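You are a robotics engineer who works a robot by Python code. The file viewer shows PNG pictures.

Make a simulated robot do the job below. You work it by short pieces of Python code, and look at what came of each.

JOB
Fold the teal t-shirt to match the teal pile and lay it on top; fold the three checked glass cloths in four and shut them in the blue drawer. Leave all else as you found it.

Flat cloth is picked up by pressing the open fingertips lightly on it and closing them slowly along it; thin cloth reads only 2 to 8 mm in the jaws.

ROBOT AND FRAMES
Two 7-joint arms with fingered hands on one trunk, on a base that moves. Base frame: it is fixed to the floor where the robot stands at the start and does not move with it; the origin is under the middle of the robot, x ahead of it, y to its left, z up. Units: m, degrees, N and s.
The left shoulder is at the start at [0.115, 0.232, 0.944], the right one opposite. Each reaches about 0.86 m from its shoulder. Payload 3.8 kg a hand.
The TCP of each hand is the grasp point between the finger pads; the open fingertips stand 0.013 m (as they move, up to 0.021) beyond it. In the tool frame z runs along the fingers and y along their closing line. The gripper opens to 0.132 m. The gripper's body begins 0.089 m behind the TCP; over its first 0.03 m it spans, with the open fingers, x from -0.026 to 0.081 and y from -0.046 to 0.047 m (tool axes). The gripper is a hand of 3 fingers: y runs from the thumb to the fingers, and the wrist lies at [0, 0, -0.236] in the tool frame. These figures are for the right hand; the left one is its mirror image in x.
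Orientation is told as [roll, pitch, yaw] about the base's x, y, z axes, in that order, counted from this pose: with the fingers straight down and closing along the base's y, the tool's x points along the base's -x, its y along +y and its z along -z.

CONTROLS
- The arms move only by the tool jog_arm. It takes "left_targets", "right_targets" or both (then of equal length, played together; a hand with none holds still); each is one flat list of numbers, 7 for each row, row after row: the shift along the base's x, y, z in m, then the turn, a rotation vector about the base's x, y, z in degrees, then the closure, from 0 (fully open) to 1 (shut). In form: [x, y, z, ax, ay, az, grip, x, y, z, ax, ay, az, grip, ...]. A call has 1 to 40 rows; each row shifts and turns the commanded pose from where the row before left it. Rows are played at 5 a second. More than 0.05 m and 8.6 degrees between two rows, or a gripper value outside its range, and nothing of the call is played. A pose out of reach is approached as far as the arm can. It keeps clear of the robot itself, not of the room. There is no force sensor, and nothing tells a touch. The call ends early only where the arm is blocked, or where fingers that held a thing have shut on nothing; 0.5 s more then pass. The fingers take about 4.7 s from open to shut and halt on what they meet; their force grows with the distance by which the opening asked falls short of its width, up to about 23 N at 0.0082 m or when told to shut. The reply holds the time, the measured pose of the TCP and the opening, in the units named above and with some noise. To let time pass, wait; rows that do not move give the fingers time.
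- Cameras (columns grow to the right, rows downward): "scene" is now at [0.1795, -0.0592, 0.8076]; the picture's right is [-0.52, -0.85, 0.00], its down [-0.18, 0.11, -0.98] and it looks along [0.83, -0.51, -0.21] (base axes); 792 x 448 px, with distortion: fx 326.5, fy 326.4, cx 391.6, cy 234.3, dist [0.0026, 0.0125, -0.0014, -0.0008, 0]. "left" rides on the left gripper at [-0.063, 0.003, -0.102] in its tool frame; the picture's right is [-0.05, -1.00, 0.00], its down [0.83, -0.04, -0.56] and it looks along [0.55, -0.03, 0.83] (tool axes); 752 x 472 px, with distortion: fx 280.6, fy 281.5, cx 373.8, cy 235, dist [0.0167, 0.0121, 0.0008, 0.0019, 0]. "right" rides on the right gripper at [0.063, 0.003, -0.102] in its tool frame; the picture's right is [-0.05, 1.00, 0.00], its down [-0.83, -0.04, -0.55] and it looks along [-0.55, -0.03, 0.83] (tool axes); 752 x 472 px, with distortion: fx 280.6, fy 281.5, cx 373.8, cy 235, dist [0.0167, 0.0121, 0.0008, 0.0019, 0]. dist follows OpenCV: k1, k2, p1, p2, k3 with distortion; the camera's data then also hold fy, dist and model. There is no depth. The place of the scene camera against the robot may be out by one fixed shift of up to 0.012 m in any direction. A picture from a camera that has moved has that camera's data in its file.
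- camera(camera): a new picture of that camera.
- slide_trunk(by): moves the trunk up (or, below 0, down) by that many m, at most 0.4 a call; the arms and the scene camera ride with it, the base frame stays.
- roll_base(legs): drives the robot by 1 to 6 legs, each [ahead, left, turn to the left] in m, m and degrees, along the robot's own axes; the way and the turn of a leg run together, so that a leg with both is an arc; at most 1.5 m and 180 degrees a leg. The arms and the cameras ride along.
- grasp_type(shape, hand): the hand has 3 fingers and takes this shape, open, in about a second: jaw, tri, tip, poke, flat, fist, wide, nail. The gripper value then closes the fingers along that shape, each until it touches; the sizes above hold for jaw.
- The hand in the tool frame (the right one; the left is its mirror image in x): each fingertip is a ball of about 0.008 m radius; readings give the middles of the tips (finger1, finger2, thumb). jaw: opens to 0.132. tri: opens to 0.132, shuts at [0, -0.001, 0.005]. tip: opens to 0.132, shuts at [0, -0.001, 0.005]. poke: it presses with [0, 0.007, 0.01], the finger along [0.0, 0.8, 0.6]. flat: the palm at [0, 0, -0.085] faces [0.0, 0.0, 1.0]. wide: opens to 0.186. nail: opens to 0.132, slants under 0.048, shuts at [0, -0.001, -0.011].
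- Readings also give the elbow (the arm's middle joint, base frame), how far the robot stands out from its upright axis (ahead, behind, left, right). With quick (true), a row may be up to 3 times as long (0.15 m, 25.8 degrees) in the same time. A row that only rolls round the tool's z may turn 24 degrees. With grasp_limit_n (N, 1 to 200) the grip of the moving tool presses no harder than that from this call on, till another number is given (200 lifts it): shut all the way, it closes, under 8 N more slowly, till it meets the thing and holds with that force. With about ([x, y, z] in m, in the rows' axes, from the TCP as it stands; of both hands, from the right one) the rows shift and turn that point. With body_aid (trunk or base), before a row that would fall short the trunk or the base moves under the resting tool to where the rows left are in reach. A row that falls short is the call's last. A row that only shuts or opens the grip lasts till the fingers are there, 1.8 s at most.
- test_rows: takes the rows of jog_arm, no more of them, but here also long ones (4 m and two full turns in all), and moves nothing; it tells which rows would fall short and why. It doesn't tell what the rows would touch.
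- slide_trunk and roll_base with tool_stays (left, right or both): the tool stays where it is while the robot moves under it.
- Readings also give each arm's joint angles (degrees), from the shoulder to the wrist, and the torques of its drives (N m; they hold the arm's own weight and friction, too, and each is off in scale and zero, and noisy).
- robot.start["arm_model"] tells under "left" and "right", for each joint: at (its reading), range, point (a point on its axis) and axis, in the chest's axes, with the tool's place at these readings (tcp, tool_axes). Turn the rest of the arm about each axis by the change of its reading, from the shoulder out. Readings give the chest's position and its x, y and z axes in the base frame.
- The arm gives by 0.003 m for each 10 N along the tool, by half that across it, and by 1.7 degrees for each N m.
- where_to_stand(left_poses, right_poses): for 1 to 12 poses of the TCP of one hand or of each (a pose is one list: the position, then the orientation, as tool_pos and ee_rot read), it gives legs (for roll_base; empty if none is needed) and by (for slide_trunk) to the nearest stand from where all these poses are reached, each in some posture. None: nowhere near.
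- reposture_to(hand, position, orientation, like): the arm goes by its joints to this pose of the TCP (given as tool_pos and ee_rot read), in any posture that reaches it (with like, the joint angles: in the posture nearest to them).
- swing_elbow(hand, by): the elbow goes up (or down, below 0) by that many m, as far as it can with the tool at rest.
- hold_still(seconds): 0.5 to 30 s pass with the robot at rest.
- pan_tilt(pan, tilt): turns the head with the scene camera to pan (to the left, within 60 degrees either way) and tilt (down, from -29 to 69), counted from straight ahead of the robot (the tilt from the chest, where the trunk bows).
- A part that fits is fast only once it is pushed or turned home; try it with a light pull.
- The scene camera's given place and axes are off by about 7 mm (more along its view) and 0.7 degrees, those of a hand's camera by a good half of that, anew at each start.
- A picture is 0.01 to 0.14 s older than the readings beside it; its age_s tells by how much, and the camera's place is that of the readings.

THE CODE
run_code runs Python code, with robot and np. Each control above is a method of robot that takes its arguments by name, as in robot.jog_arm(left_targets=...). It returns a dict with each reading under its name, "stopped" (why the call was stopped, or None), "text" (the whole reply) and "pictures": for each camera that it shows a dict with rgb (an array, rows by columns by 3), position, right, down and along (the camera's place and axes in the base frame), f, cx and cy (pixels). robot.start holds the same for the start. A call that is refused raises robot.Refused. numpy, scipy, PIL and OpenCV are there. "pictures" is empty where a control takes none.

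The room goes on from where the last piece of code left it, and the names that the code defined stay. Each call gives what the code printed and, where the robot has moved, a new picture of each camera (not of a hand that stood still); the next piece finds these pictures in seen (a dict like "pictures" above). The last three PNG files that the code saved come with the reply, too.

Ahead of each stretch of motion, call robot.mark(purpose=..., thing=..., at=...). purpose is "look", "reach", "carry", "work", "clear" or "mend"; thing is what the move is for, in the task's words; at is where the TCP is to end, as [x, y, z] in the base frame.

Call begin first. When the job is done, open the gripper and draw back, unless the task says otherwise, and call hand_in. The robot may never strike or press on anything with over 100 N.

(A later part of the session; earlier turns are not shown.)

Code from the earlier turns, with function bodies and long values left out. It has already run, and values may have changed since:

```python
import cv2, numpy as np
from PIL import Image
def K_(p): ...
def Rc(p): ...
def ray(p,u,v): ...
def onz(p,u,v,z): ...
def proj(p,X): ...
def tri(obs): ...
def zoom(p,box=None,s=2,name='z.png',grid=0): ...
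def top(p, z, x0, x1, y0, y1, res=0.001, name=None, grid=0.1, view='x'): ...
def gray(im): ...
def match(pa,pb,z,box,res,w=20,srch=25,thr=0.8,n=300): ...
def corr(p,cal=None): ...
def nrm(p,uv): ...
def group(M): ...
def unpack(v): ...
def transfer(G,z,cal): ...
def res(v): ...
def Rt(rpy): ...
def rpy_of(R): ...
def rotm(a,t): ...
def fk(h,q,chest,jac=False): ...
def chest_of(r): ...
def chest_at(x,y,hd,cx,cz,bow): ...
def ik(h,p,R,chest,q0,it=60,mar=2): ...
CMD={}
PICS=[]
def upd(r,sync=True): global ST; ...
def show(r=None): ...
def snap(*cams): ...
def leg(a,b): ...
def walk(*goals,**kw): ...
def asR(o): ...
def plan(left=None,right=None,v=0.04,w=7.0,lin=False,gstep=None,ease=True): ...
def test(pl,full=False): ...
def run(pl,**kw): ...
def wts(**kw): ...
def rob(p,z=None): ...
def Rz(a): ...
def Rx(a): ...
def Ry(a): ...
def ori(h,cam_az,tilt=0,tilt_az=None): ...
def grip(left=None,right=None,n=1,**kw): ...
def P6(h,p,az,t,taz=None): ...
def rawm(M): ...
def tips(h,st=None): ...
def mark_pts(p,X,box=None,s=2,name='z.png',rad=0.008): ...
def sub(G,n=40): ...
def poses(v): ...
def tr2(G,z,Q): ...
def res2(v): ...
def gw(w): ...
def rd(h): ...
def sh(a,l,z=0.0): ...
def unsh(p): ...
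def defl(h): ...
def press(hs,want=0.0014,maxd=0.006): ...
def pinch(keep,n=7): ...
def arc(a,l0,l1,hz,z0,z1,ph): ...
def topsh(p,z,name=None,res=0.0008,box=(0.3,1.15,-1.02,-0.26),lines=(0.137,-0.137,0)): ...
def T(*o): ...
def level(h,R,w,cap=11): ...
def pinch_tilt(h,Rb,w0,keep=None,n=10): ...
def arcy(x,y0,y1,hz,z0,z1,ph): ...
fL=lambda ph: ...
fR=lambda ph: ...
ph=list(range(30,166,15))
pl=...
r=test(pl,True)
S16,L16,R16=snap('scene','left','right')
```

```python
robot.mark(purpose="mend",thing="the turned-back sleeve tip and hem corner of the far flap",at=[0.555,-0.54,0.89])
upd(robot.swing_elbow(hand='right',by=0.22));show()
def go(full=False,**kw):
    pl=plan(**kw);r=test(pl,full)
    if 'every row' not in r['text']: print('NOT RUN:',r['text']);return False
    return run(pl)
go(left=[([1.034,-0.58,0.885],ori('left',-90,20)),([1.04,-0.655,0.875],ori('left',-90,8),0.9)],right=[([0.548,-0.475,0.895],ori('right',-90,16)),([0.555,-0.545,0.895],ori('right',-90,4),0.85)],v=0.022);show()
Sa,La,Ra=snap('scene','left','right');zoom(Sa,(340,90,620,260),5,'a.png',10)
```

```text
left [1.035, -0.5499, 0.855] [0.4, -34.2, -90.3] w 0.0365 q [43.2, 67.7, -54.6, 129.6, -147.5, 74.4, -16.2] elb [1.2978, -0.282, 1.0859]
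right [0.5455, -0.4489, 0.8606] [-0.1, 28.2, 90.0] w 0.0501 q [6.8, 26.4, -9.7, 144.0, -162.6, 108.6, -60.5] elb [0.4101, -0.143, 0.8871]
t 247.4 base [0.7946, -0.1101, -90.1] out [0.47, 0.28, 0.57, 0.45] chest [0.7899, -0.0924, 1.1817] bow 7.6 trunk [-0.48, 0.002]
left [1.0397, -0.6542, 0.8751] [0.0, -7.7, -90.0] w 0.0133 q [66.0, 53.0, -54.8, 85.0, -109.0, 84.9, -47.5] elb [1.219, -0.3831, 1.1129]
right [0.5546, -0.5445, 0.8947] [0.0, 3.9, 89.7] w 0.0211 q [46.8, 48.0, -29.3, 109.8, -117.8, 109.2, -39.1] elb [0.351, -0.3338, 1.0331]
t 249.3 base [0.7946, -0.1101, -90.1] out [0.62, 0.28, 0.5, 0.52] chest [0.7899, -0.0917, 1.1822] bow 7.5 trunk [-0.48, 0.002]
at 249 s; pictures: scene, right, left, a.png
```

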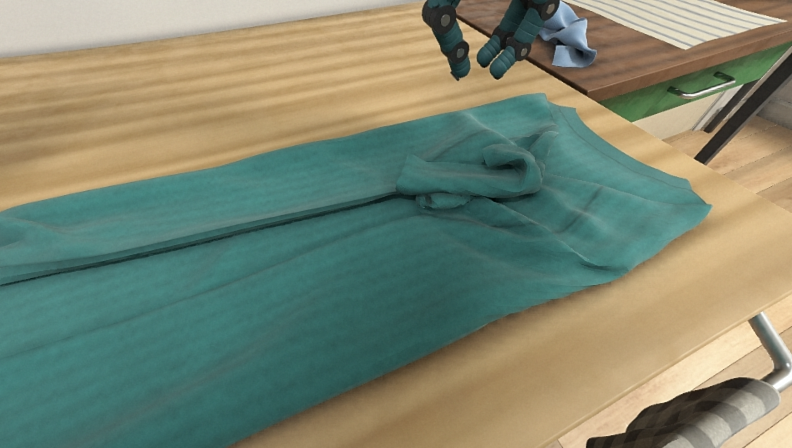

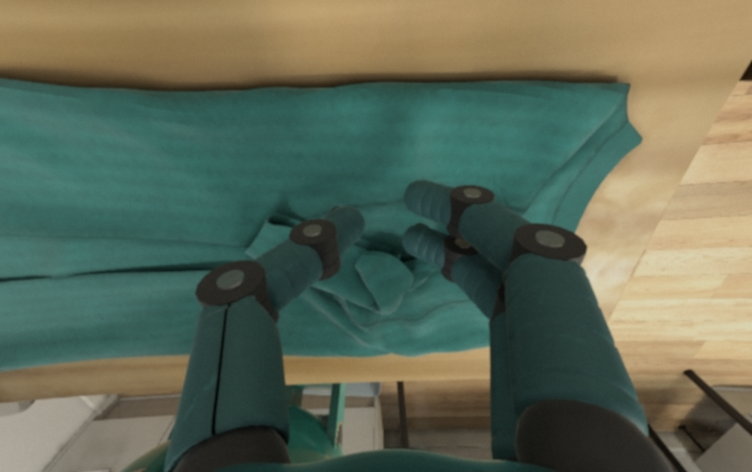

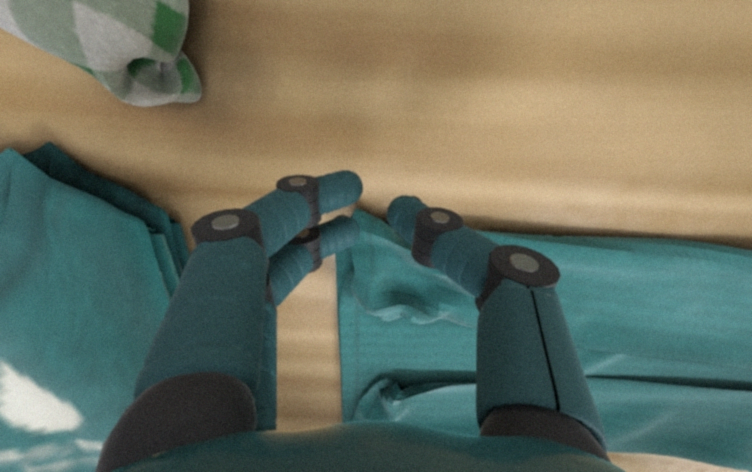

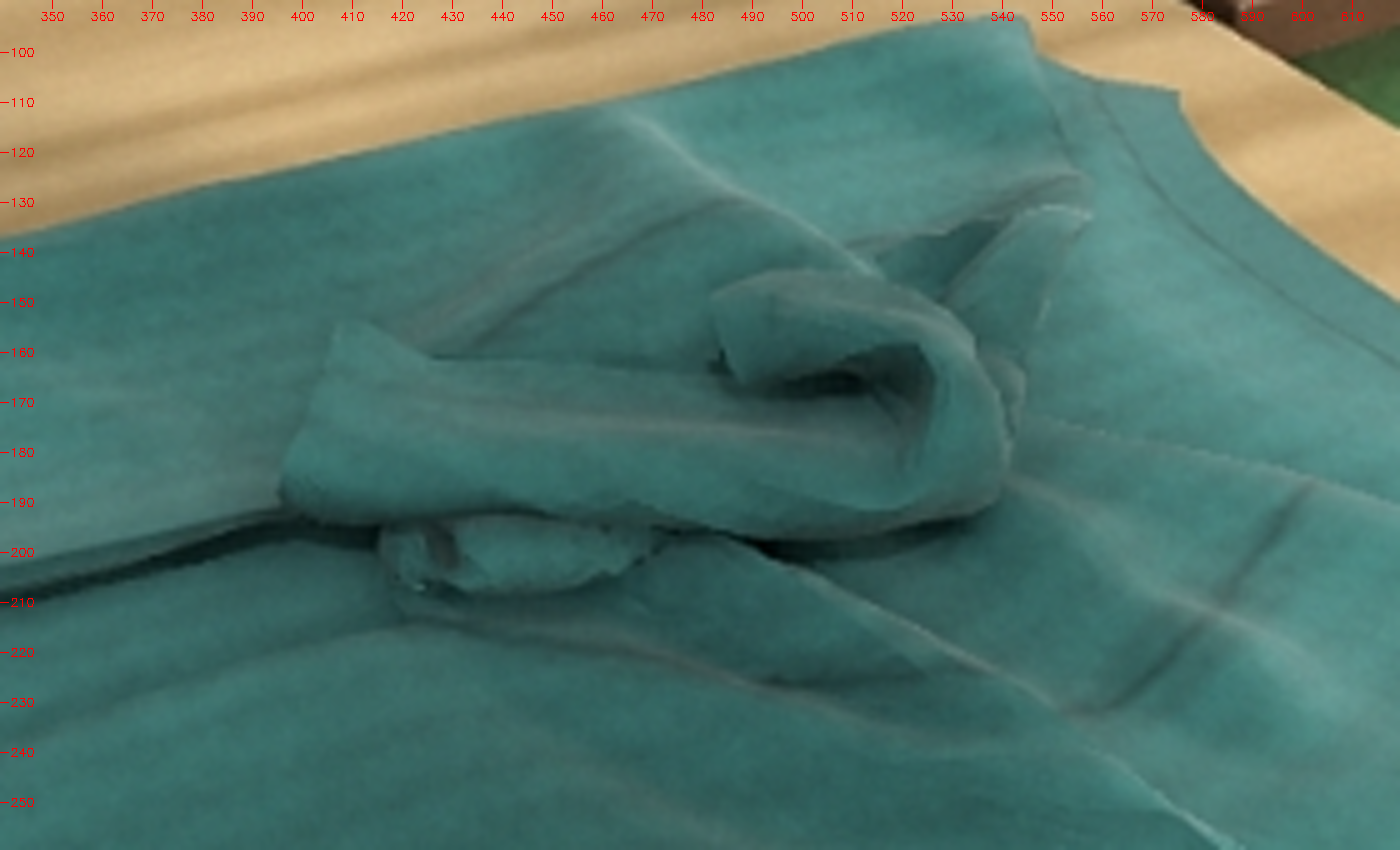

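```python
show()
```

```text
left [1.0397, -0.6542, 0.8751] [0.0, -7.7, -90.0] w 0.0133 q [66.0, 53.0, -54.8, 85.0, -109.0, 84.9, -47.5] elb [1.219, -0.3831, 1.1129]
right [0.5546, -0.5445, 0.8947] [0.0, 3.9, 89.7] w 0.0211 q [46.8, 48.0, -29.3, 109.8, -117.8, 109.2, -39.1] elb [0.351, -0.3338, 1.0331]
t 249.3 base [0.7946, -0.1101, -90.1] out [0.62, 0.28, 0.5, 0.52] chest [0.7899, -0.0917, 1.1822] bow 7.5 trunk [-0.48, 0.002]
at 249 s; pictures: none, as the robot has not moved
```

```python
S,L,R_=snap('scene','left','right')
Image.fromarray(cv2.resize(S['rgb'],None,fx=1.8,fy=1.8,interpolation=cv2.INTER_CUBIC)).save('s.png')
Image.fromarray(cv2.resize(L['rgb'],None,fx=1.6,fy=1.6,interpolation=cv2.INTER_CUBIC)).save('l.png')
Image.fromarray(cv2.resize(R_['rgb'],None,fx=1.6,fy=1.6,interpolation=cv2.INTER_CUBIC)).save('r.png')
```

```text
at 249 s; pictures: s.png, l.png, r.png
```

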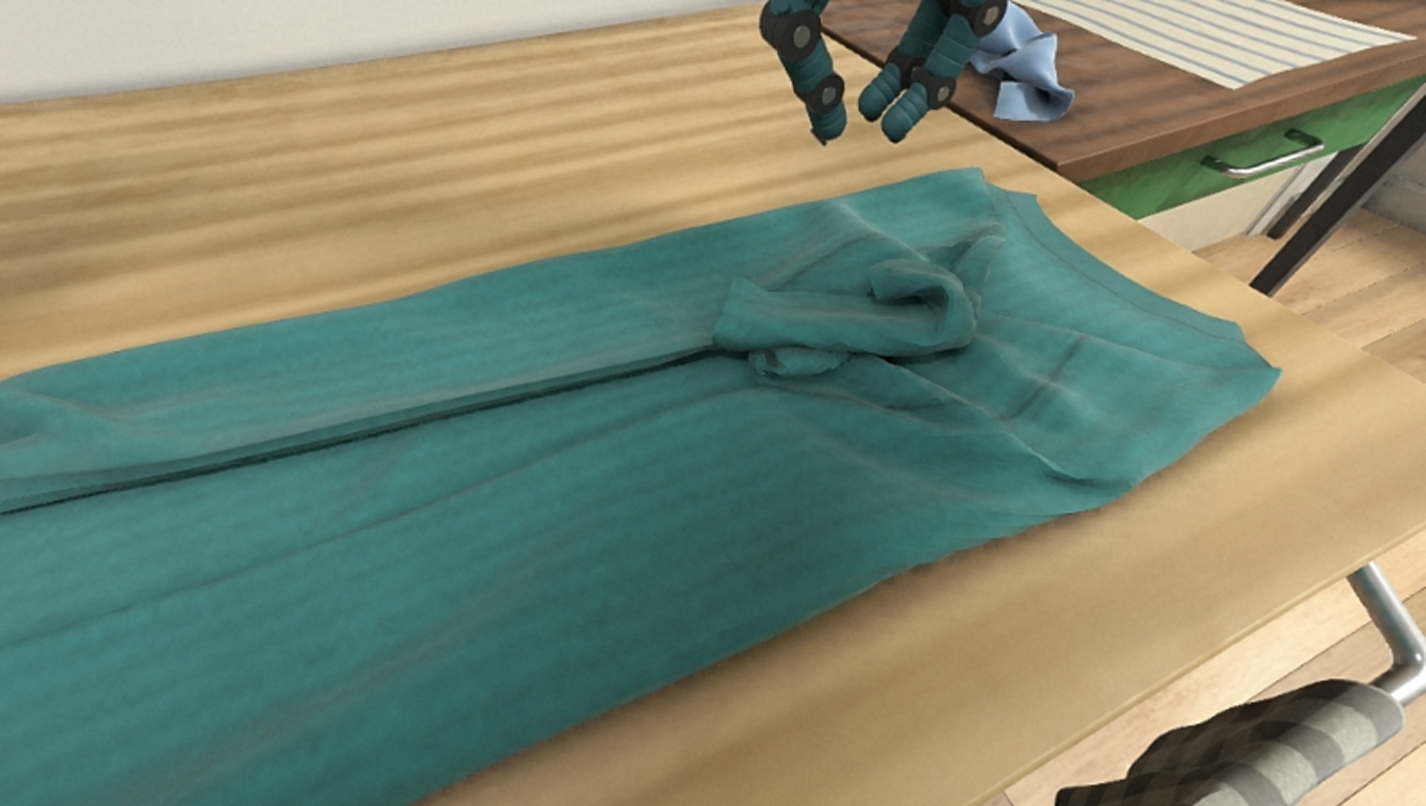

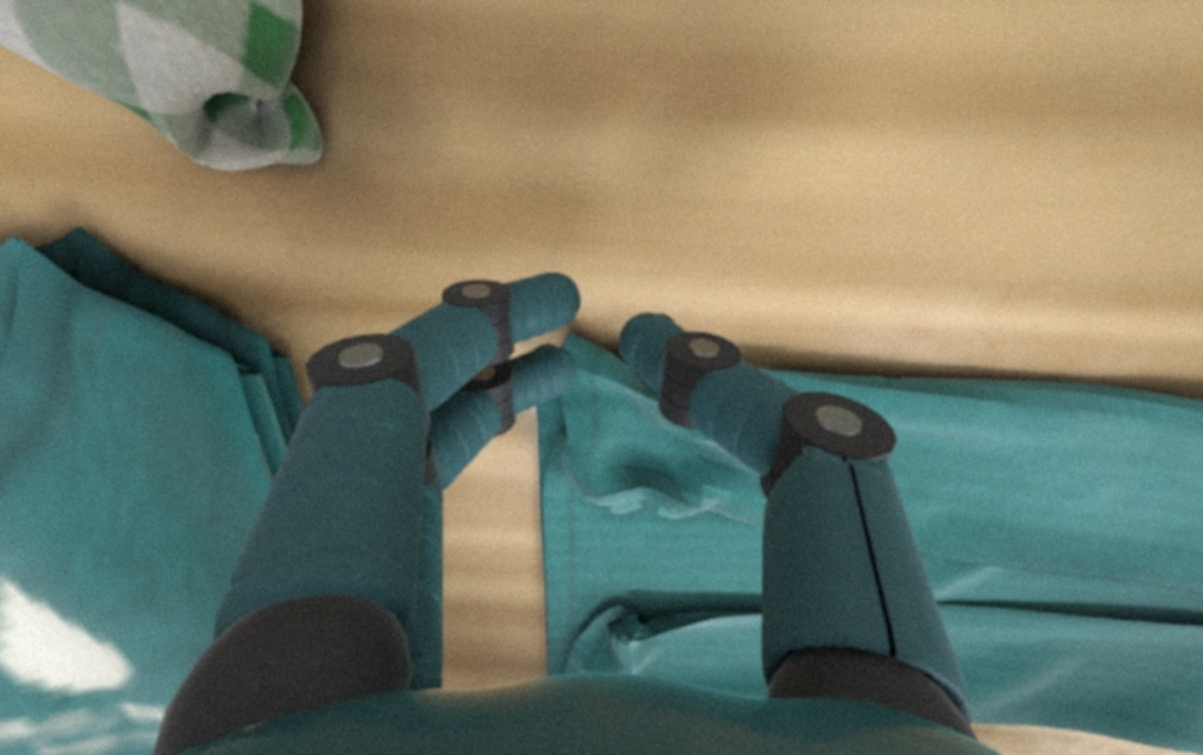

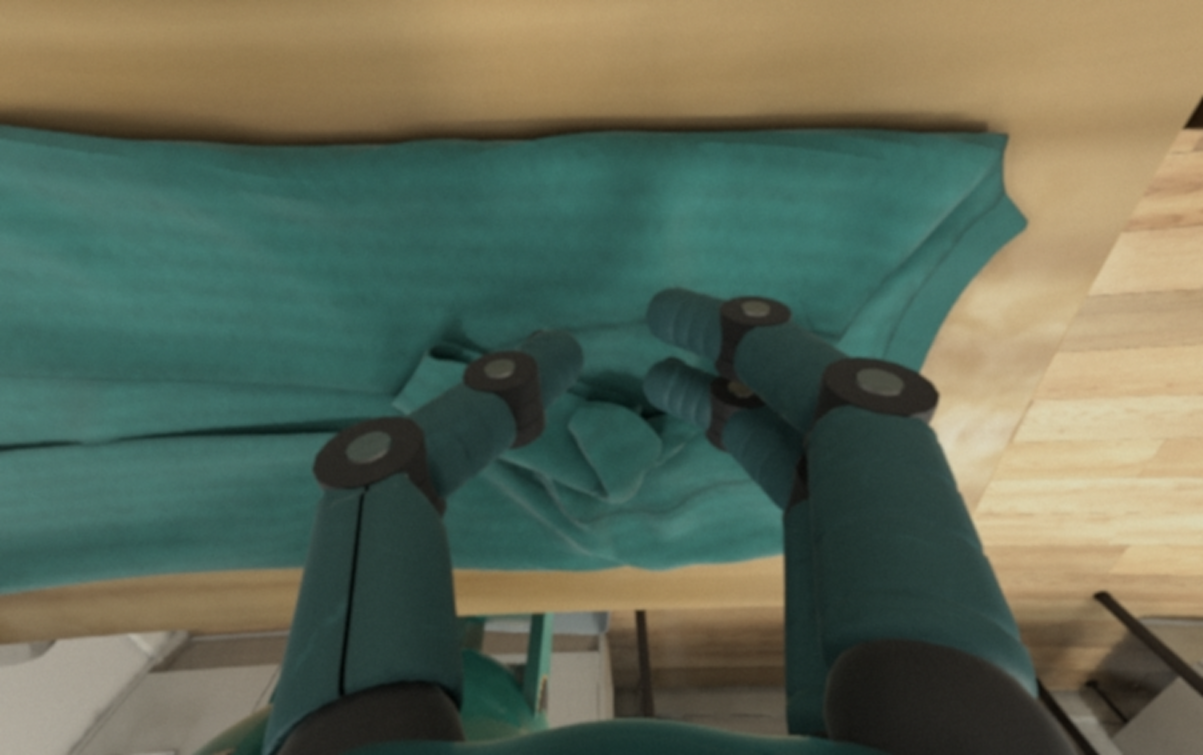

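```python
zoom(S,(370,90,620,260),5.5,'s.png',grid=20)
zoom(L,(300,170,520,450),4,'l.png',grid=20)
zoom(R_,(220,170,520,380),4.5,'r.png',grid=20)
```

```text
at 249 s; pictures: s.png, l.png, r.png
```

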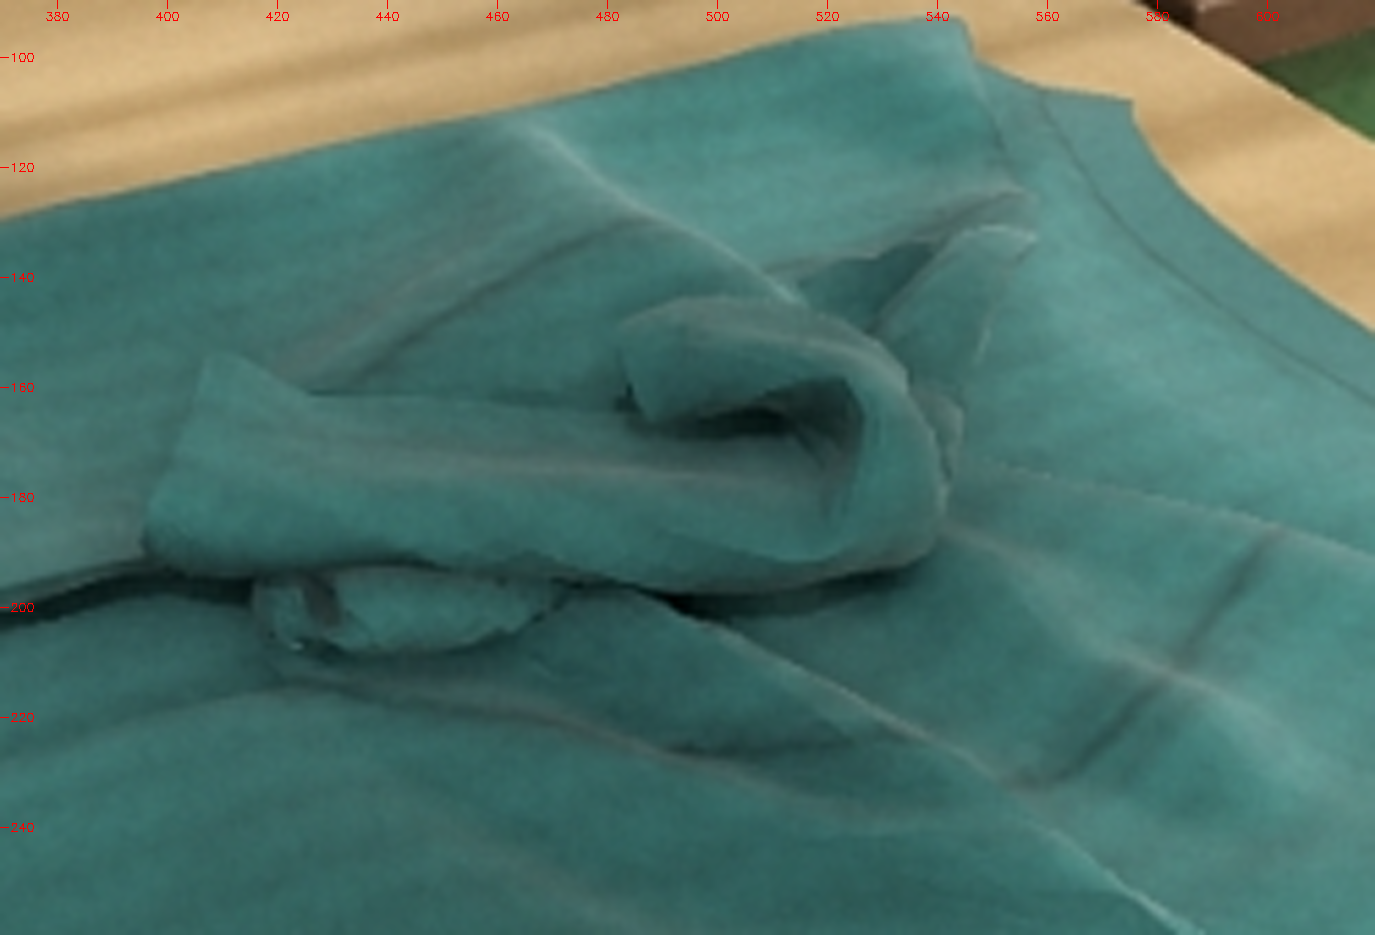

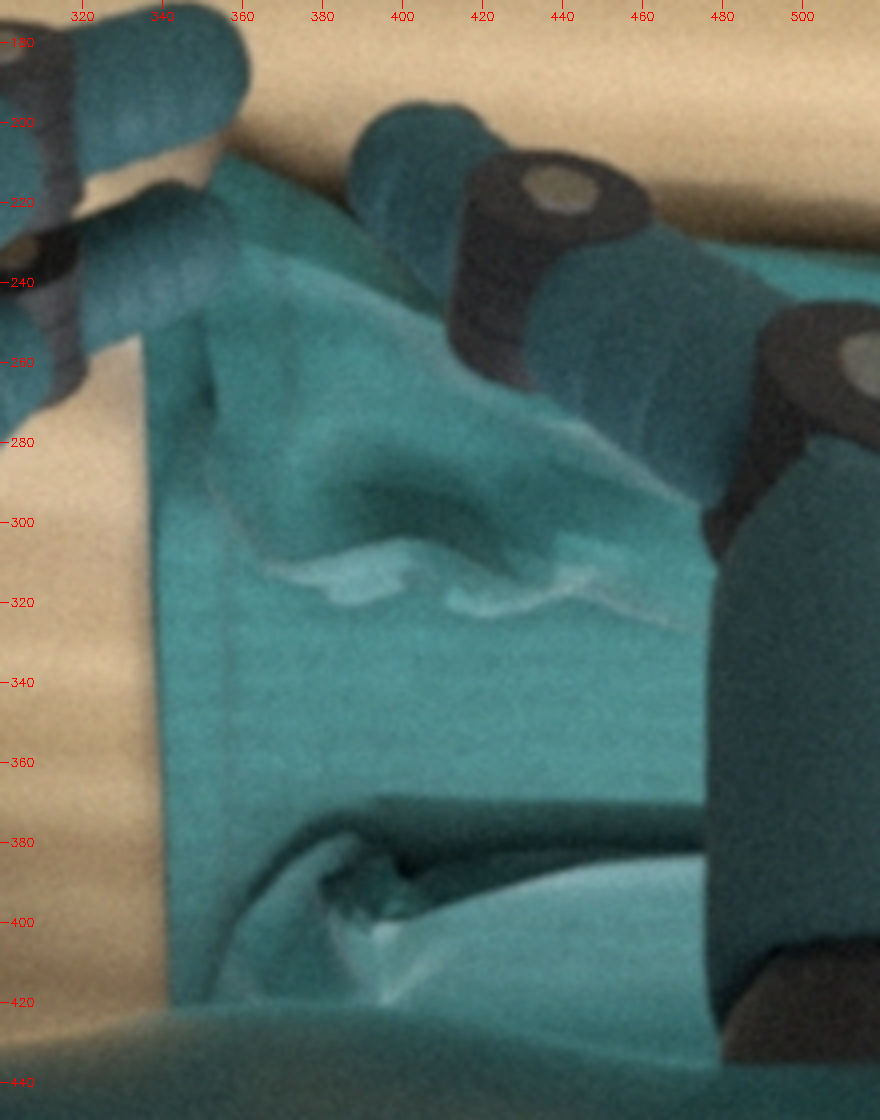

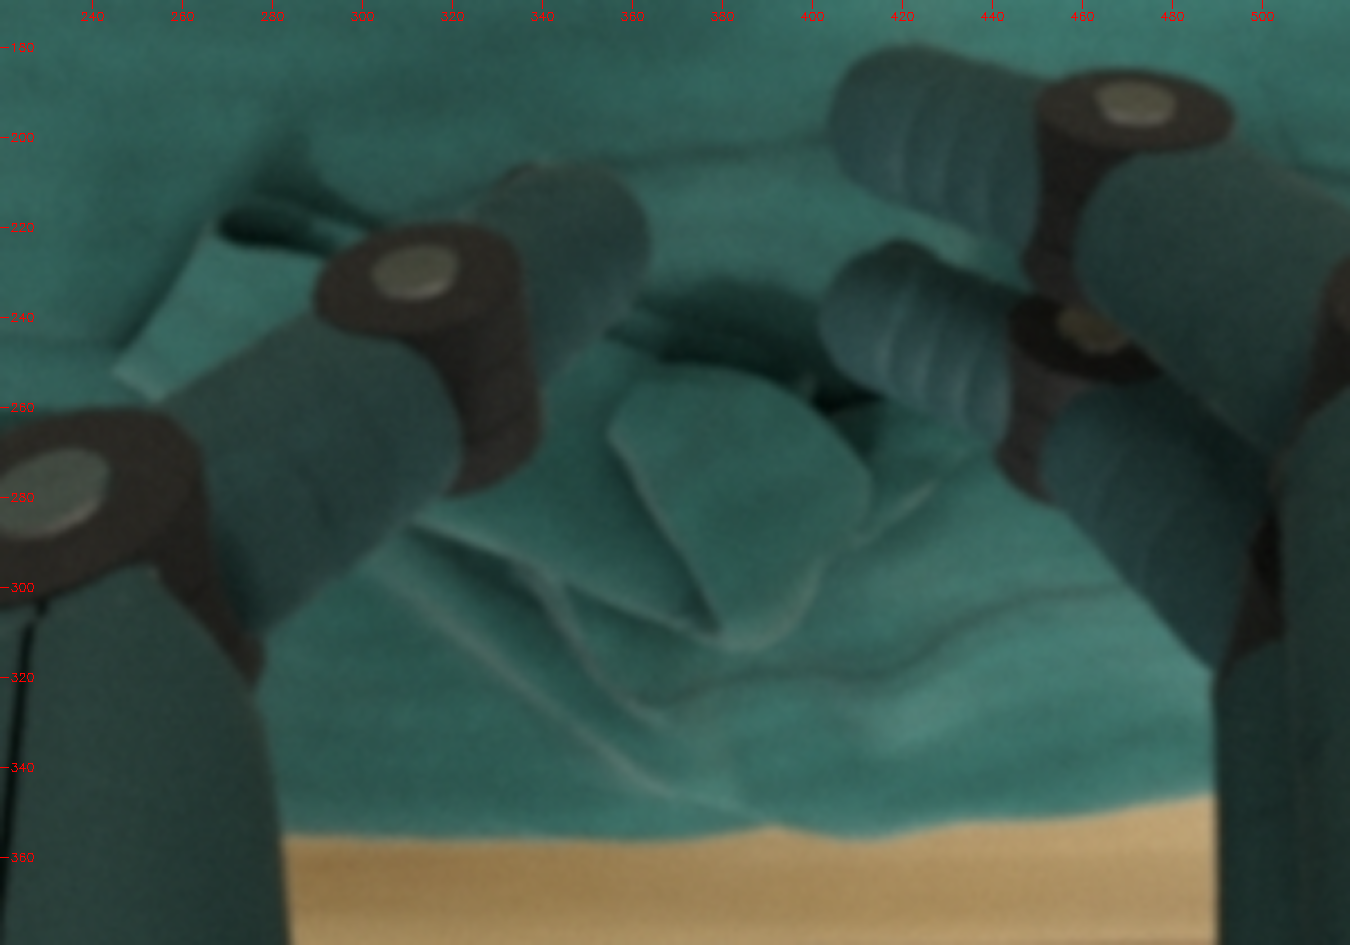

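```python
im=top(L,0.81,0.92,1.14,-0.70,-0.32,0.0004,view='y',grid=0.02)
Image.fromarray(im).save('l.png')
for p in PICS[-12:]:
    print(p['cam'],np.round(p['position'],3),np.round(p['along'],2),p['st']['clock'])
print(onz(L,355,209,0.82),onz(L,355,209,0.84))
T((S,484,153),(R_,356,262))
T((S,408,155),(R_,268,220))
T((S,530,190),(R_,385,312))
```

```text
scene [ 0.782 -0.306  1.021] [-0.06 -0.64 -0.77] 241.3
left [ 1.038 -0.534  0.945] [-0.03 -0.14 -0.99] 241.3
right [ 0.535 -0.481  0.963] [ 0.03 -0.11 -0.99] 241.3
scene [ 0.752 -0.298  1.021] [-0.27 -0.58 -0.77] 246.7
left [ 1.038 -0.545  0.974] [-0.02 -0.01 -1.  ] 246.7
right [ 0.542 -0.456  0.981] [ 0.03  0.1  -0.99] 246.7
scene [ 0.752 -0.298  1.021] [-0.27 -0.58 -0.77] 249.3
left [ 1.044 -0.704  0.984] [-0.03  0.44 -0.9 ] 249.3
right [ 0.551 -0.6    1.002] [ 0.03  0.5  -0.87] 249.3
scene [ 0.752 -0.298  1.021] [-0.27 -0.58 -0.77] 249.3
left [ 1.044 -0.704  0.984] [-0.03  0.44 -0.9 ] 249.3
right [ 0.551 -0.6    1.002] [ 0.03  0.5  -0.87] 249.3
[ 1.0506 -0.6363  0.82  ] [ 1.0497 -0.644   0.84  ]
[ 0.5725 -0.4832  0.8402] sh [ 0.2064 -0.0173] [[-3.1, 0.4], [3.1, 2.0]]
[ 0.6317 -0.5187  0.8332] sh [ 0.2654 -0.053 ] [[-2.3, -0.4], [3.1, 1.2]]
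[ 0.5565 -0.4293  0.8347] sh [0.1907 0.0367] [[1.8, -0.5], [-1.3, -1.1]]
at 249 s; pictures: l.png
```

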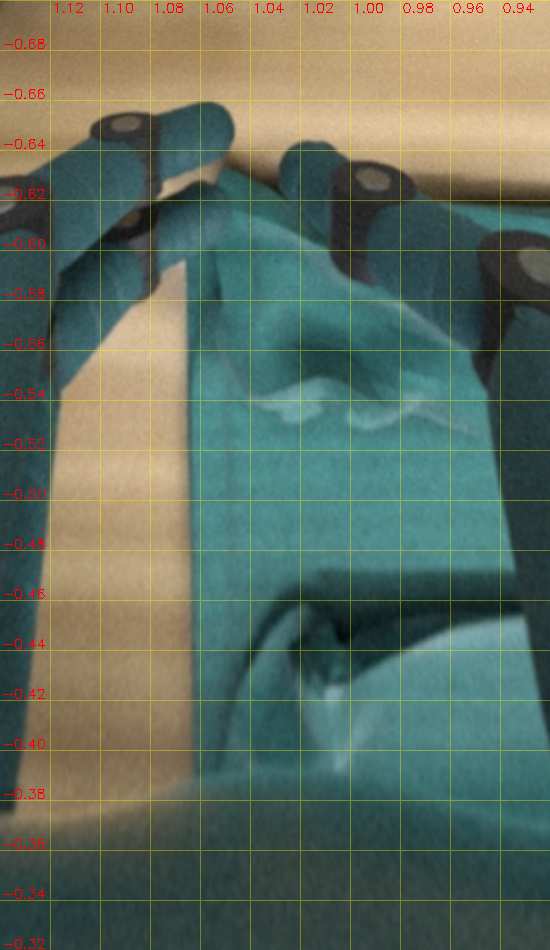

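```python
L0=corr(PICS[-8]);L1=corr(PICS[-11])
print(L0['cam'],L1['cam'])
a=top(L0,0.815,0.90,1.12,-0.70,-0.32,0.0005,view='y',grid=0.02)
b=top(L1,0.815,0.90,1.12,-0.70,-0.32,0.0005,view='y',grid=0.02)
c=top(L,0.815,0.90,1.12,-0.70,-0.32,0.0005,view='y',grid=0.02)
Image.fromarray(np.hstack([b,a,c])).save('l.png')
zoom(L0,(200,0,600,300),3,'l0.png',grid=20)
```

```text
left left
at 249 s; pictures: l.png, l0.png
```

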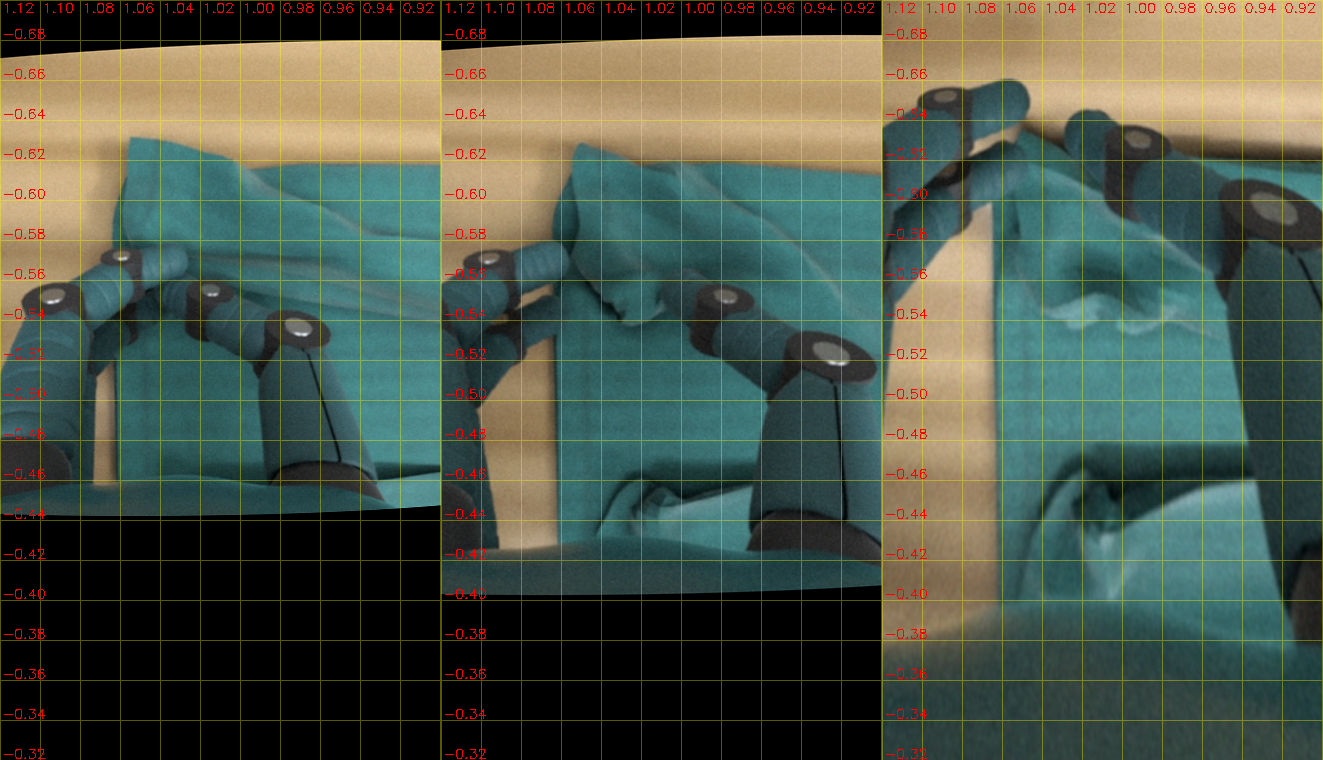

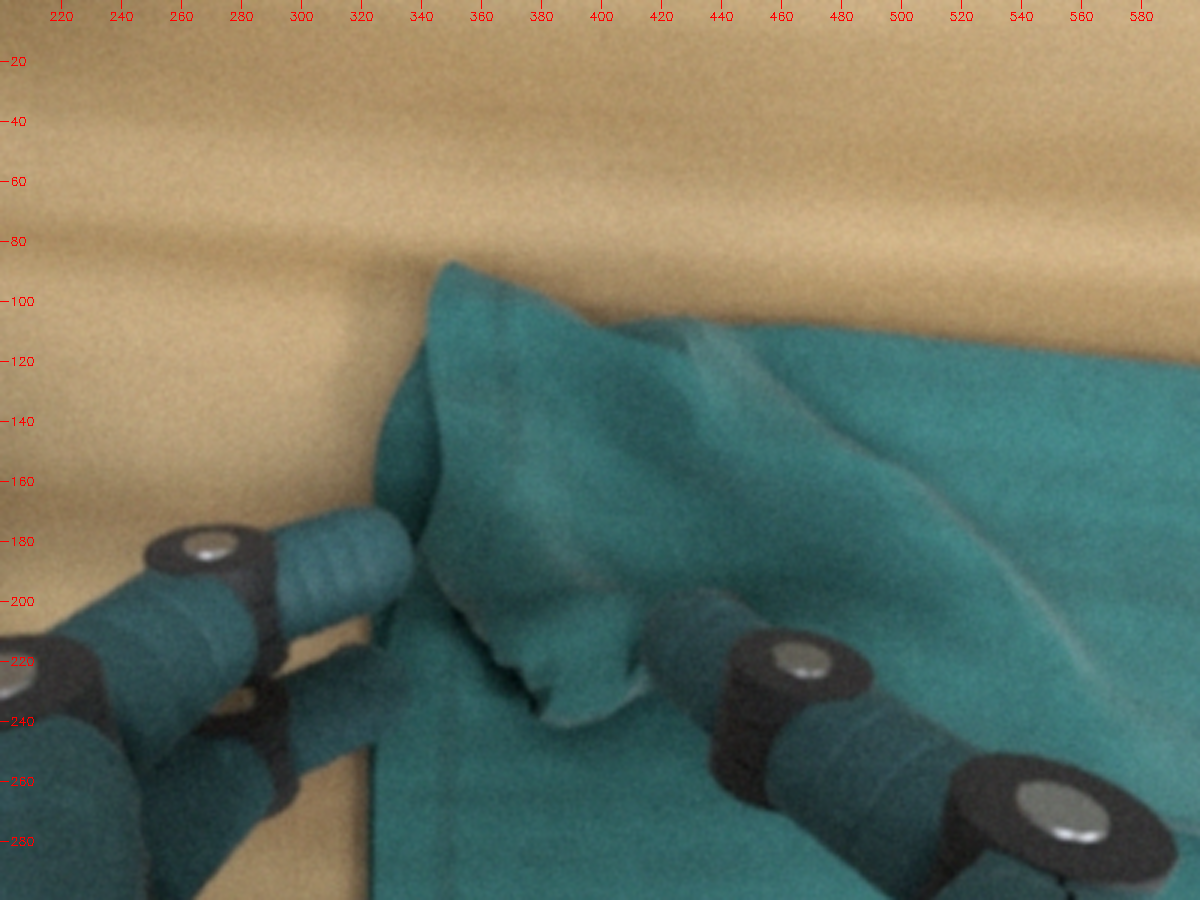

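```python
robot.mark(purpose='mend',thing='teal t-shirt: smooth the far sleeve and hem corner',at=[0.585,-0.385,0.87])
Lw=[((1.042,-0.655,0.832),ori('left',-90,8),gw(0.010)),((1.042,-0.60,0.824),ori('left',-90,4)),((1.04,-0.55,0.821),ori('left',-90,0)),((1.036,-0.505,0.821),ori('left',-90,-4)),((1.036,-0.485,0.87),ori('left',-90,-4))]
Rw=[((0.57,-0.535,0.842),ori('right',-90,0),gw(0.016)),((0.573,-0.49,0.838),ori('right',-90,-8)),((0.578,-0.44,0.837),ori('right',-90,-16)),((0.583,-0.385,0.832),ori('right',-90,-22)),((0.583,-0.37,0.875),ori('right',-90,-22))]
pl=plan(left=Lw,right=Rw,v=0.02,w=5);r=test(pl,True)
```

```text
15 rows; every row is in reach
left fingertips at the last pose, as now bent (base frame): [[1.05, -0.496, 0.864], [1.051, -0.472, 0.866], [1.021, -0.484, 0.866]]
right fingertips at the last pose, as now bent (base frame): [[0.565, -0.379, 0.865], [0.565, -0.357, 0.874], [0.6, -0.369, 0.872]]
at 249 s; pictures: scene
```

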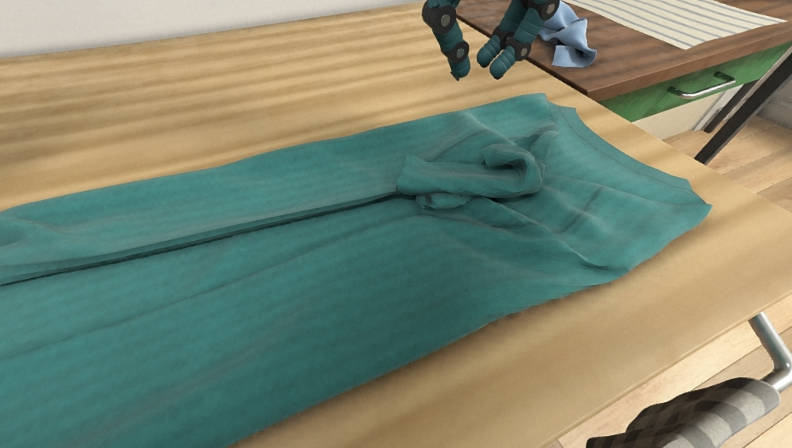

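```python
run(pl)
S,L,R_=snap('scene','left','right')
zoom(S,(300,60,720,330),3,'s.png',grid=20)
show()
```

```text
left [1.0362, -0.4843, 0.8696] [0.0, 4.1, -89.9] w 0.0122 q [55.7, 65.1, -53.2, 115.7, -100.2, 91.5, -30.4] elb [1.278, -0.325, 1.1149]
right [0.5824, -0.3697, 0.8747] [0.4, -22.1, 89.9] w 0.0166 q [53.5, 60.6, -54.0, 123.8, -87.4, 100.0, -17.9] elb [0.314, -0.329, 1.09]
t 252.8 base [0.7946, -0.1101, -90.1] out [0.47, 0.28, 0.56, 0.54] chest [0.7899, -0.0913, 1.1826] bow 7.3 trunk [-0.48, 0.002]
at 253 s; pictures: scene, right, left, s.png
```

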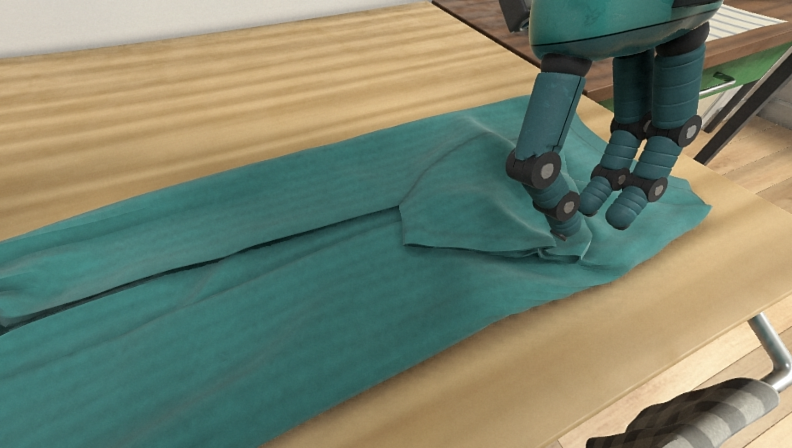

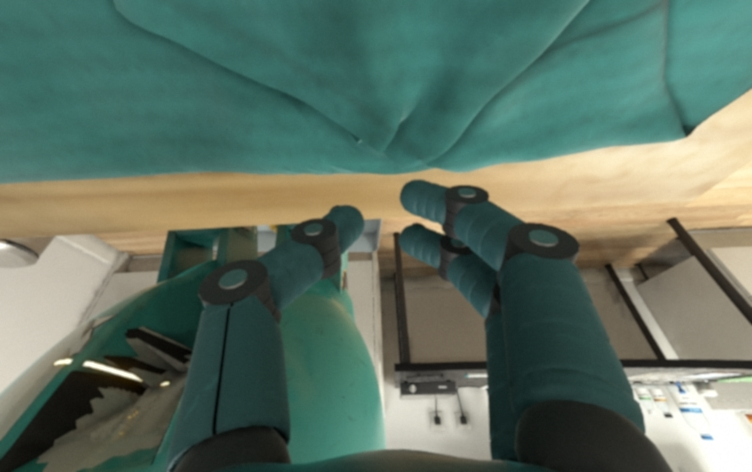

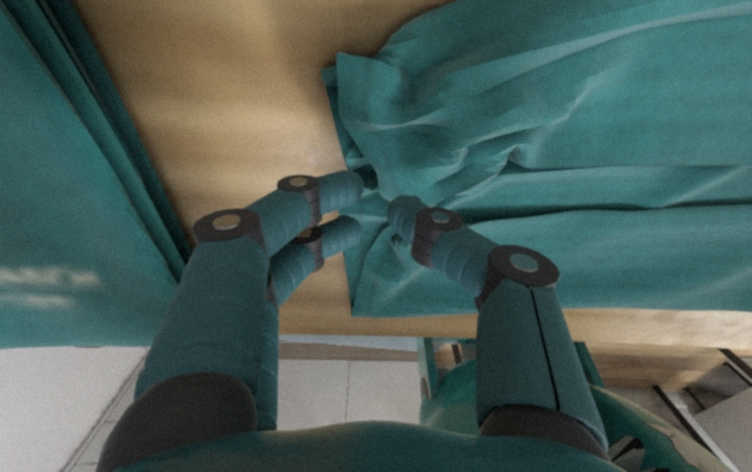

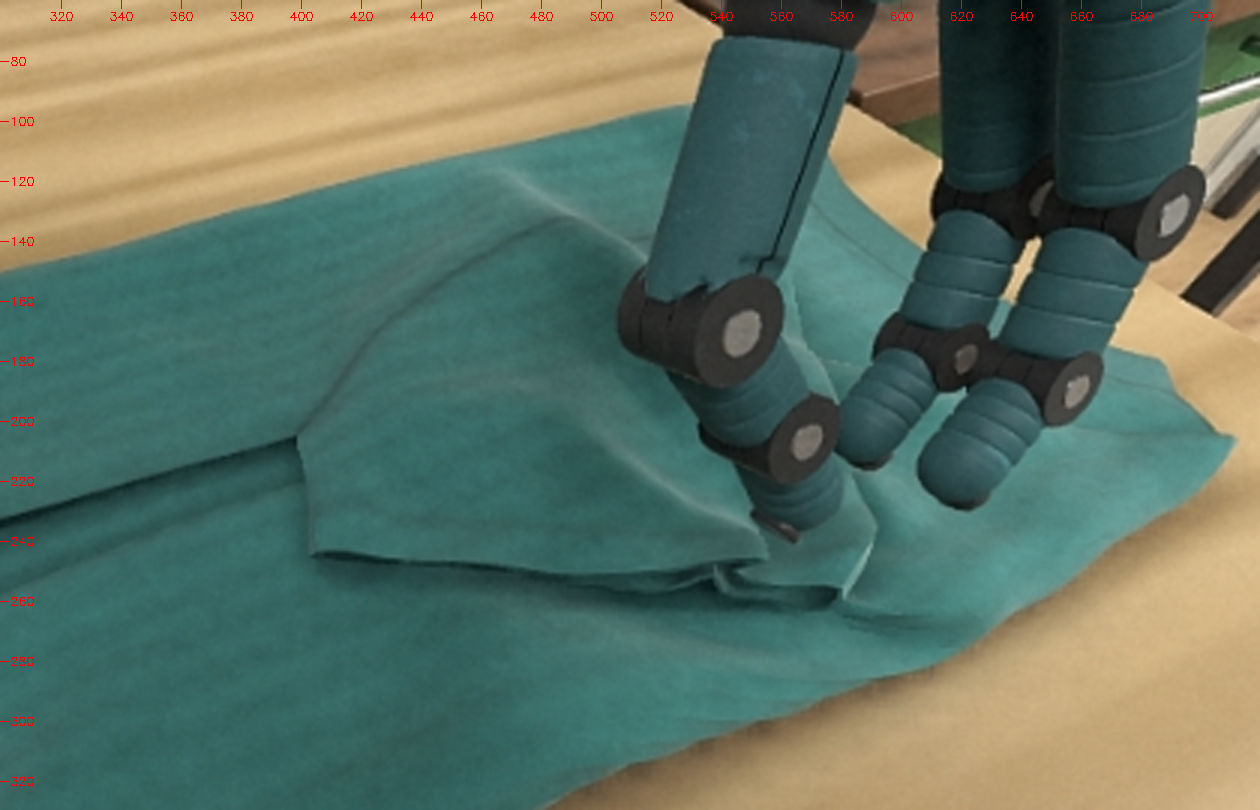

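```python
robot.mark(purpose='look',thing='teal t-shirt hem',at=list(map(float,CMD['left'][0])))
upd(robot.pan_tilt(pan=32,tilt=46),sync=False)
S=snap('scene')
zoom(S,(150,40,650,400),2.6,'s.png',grid=20)
a=top(L,0.81,0.82,1.14,-0.70,-0.30,0.0005,view='y',grid=0.02)
b=top(S,0.81,0.82,1.14,-0.70,-0.30,0.0005,view='y',grid=0.02)
Image.fromarray(np.hstack([a,b])).save('l.png')
zoom(L,(280,0,620,330),3.3,'l2.png',grid=20)
```

```text
at 255 s; pictures: scene, s.png, l.png, l2.png
```

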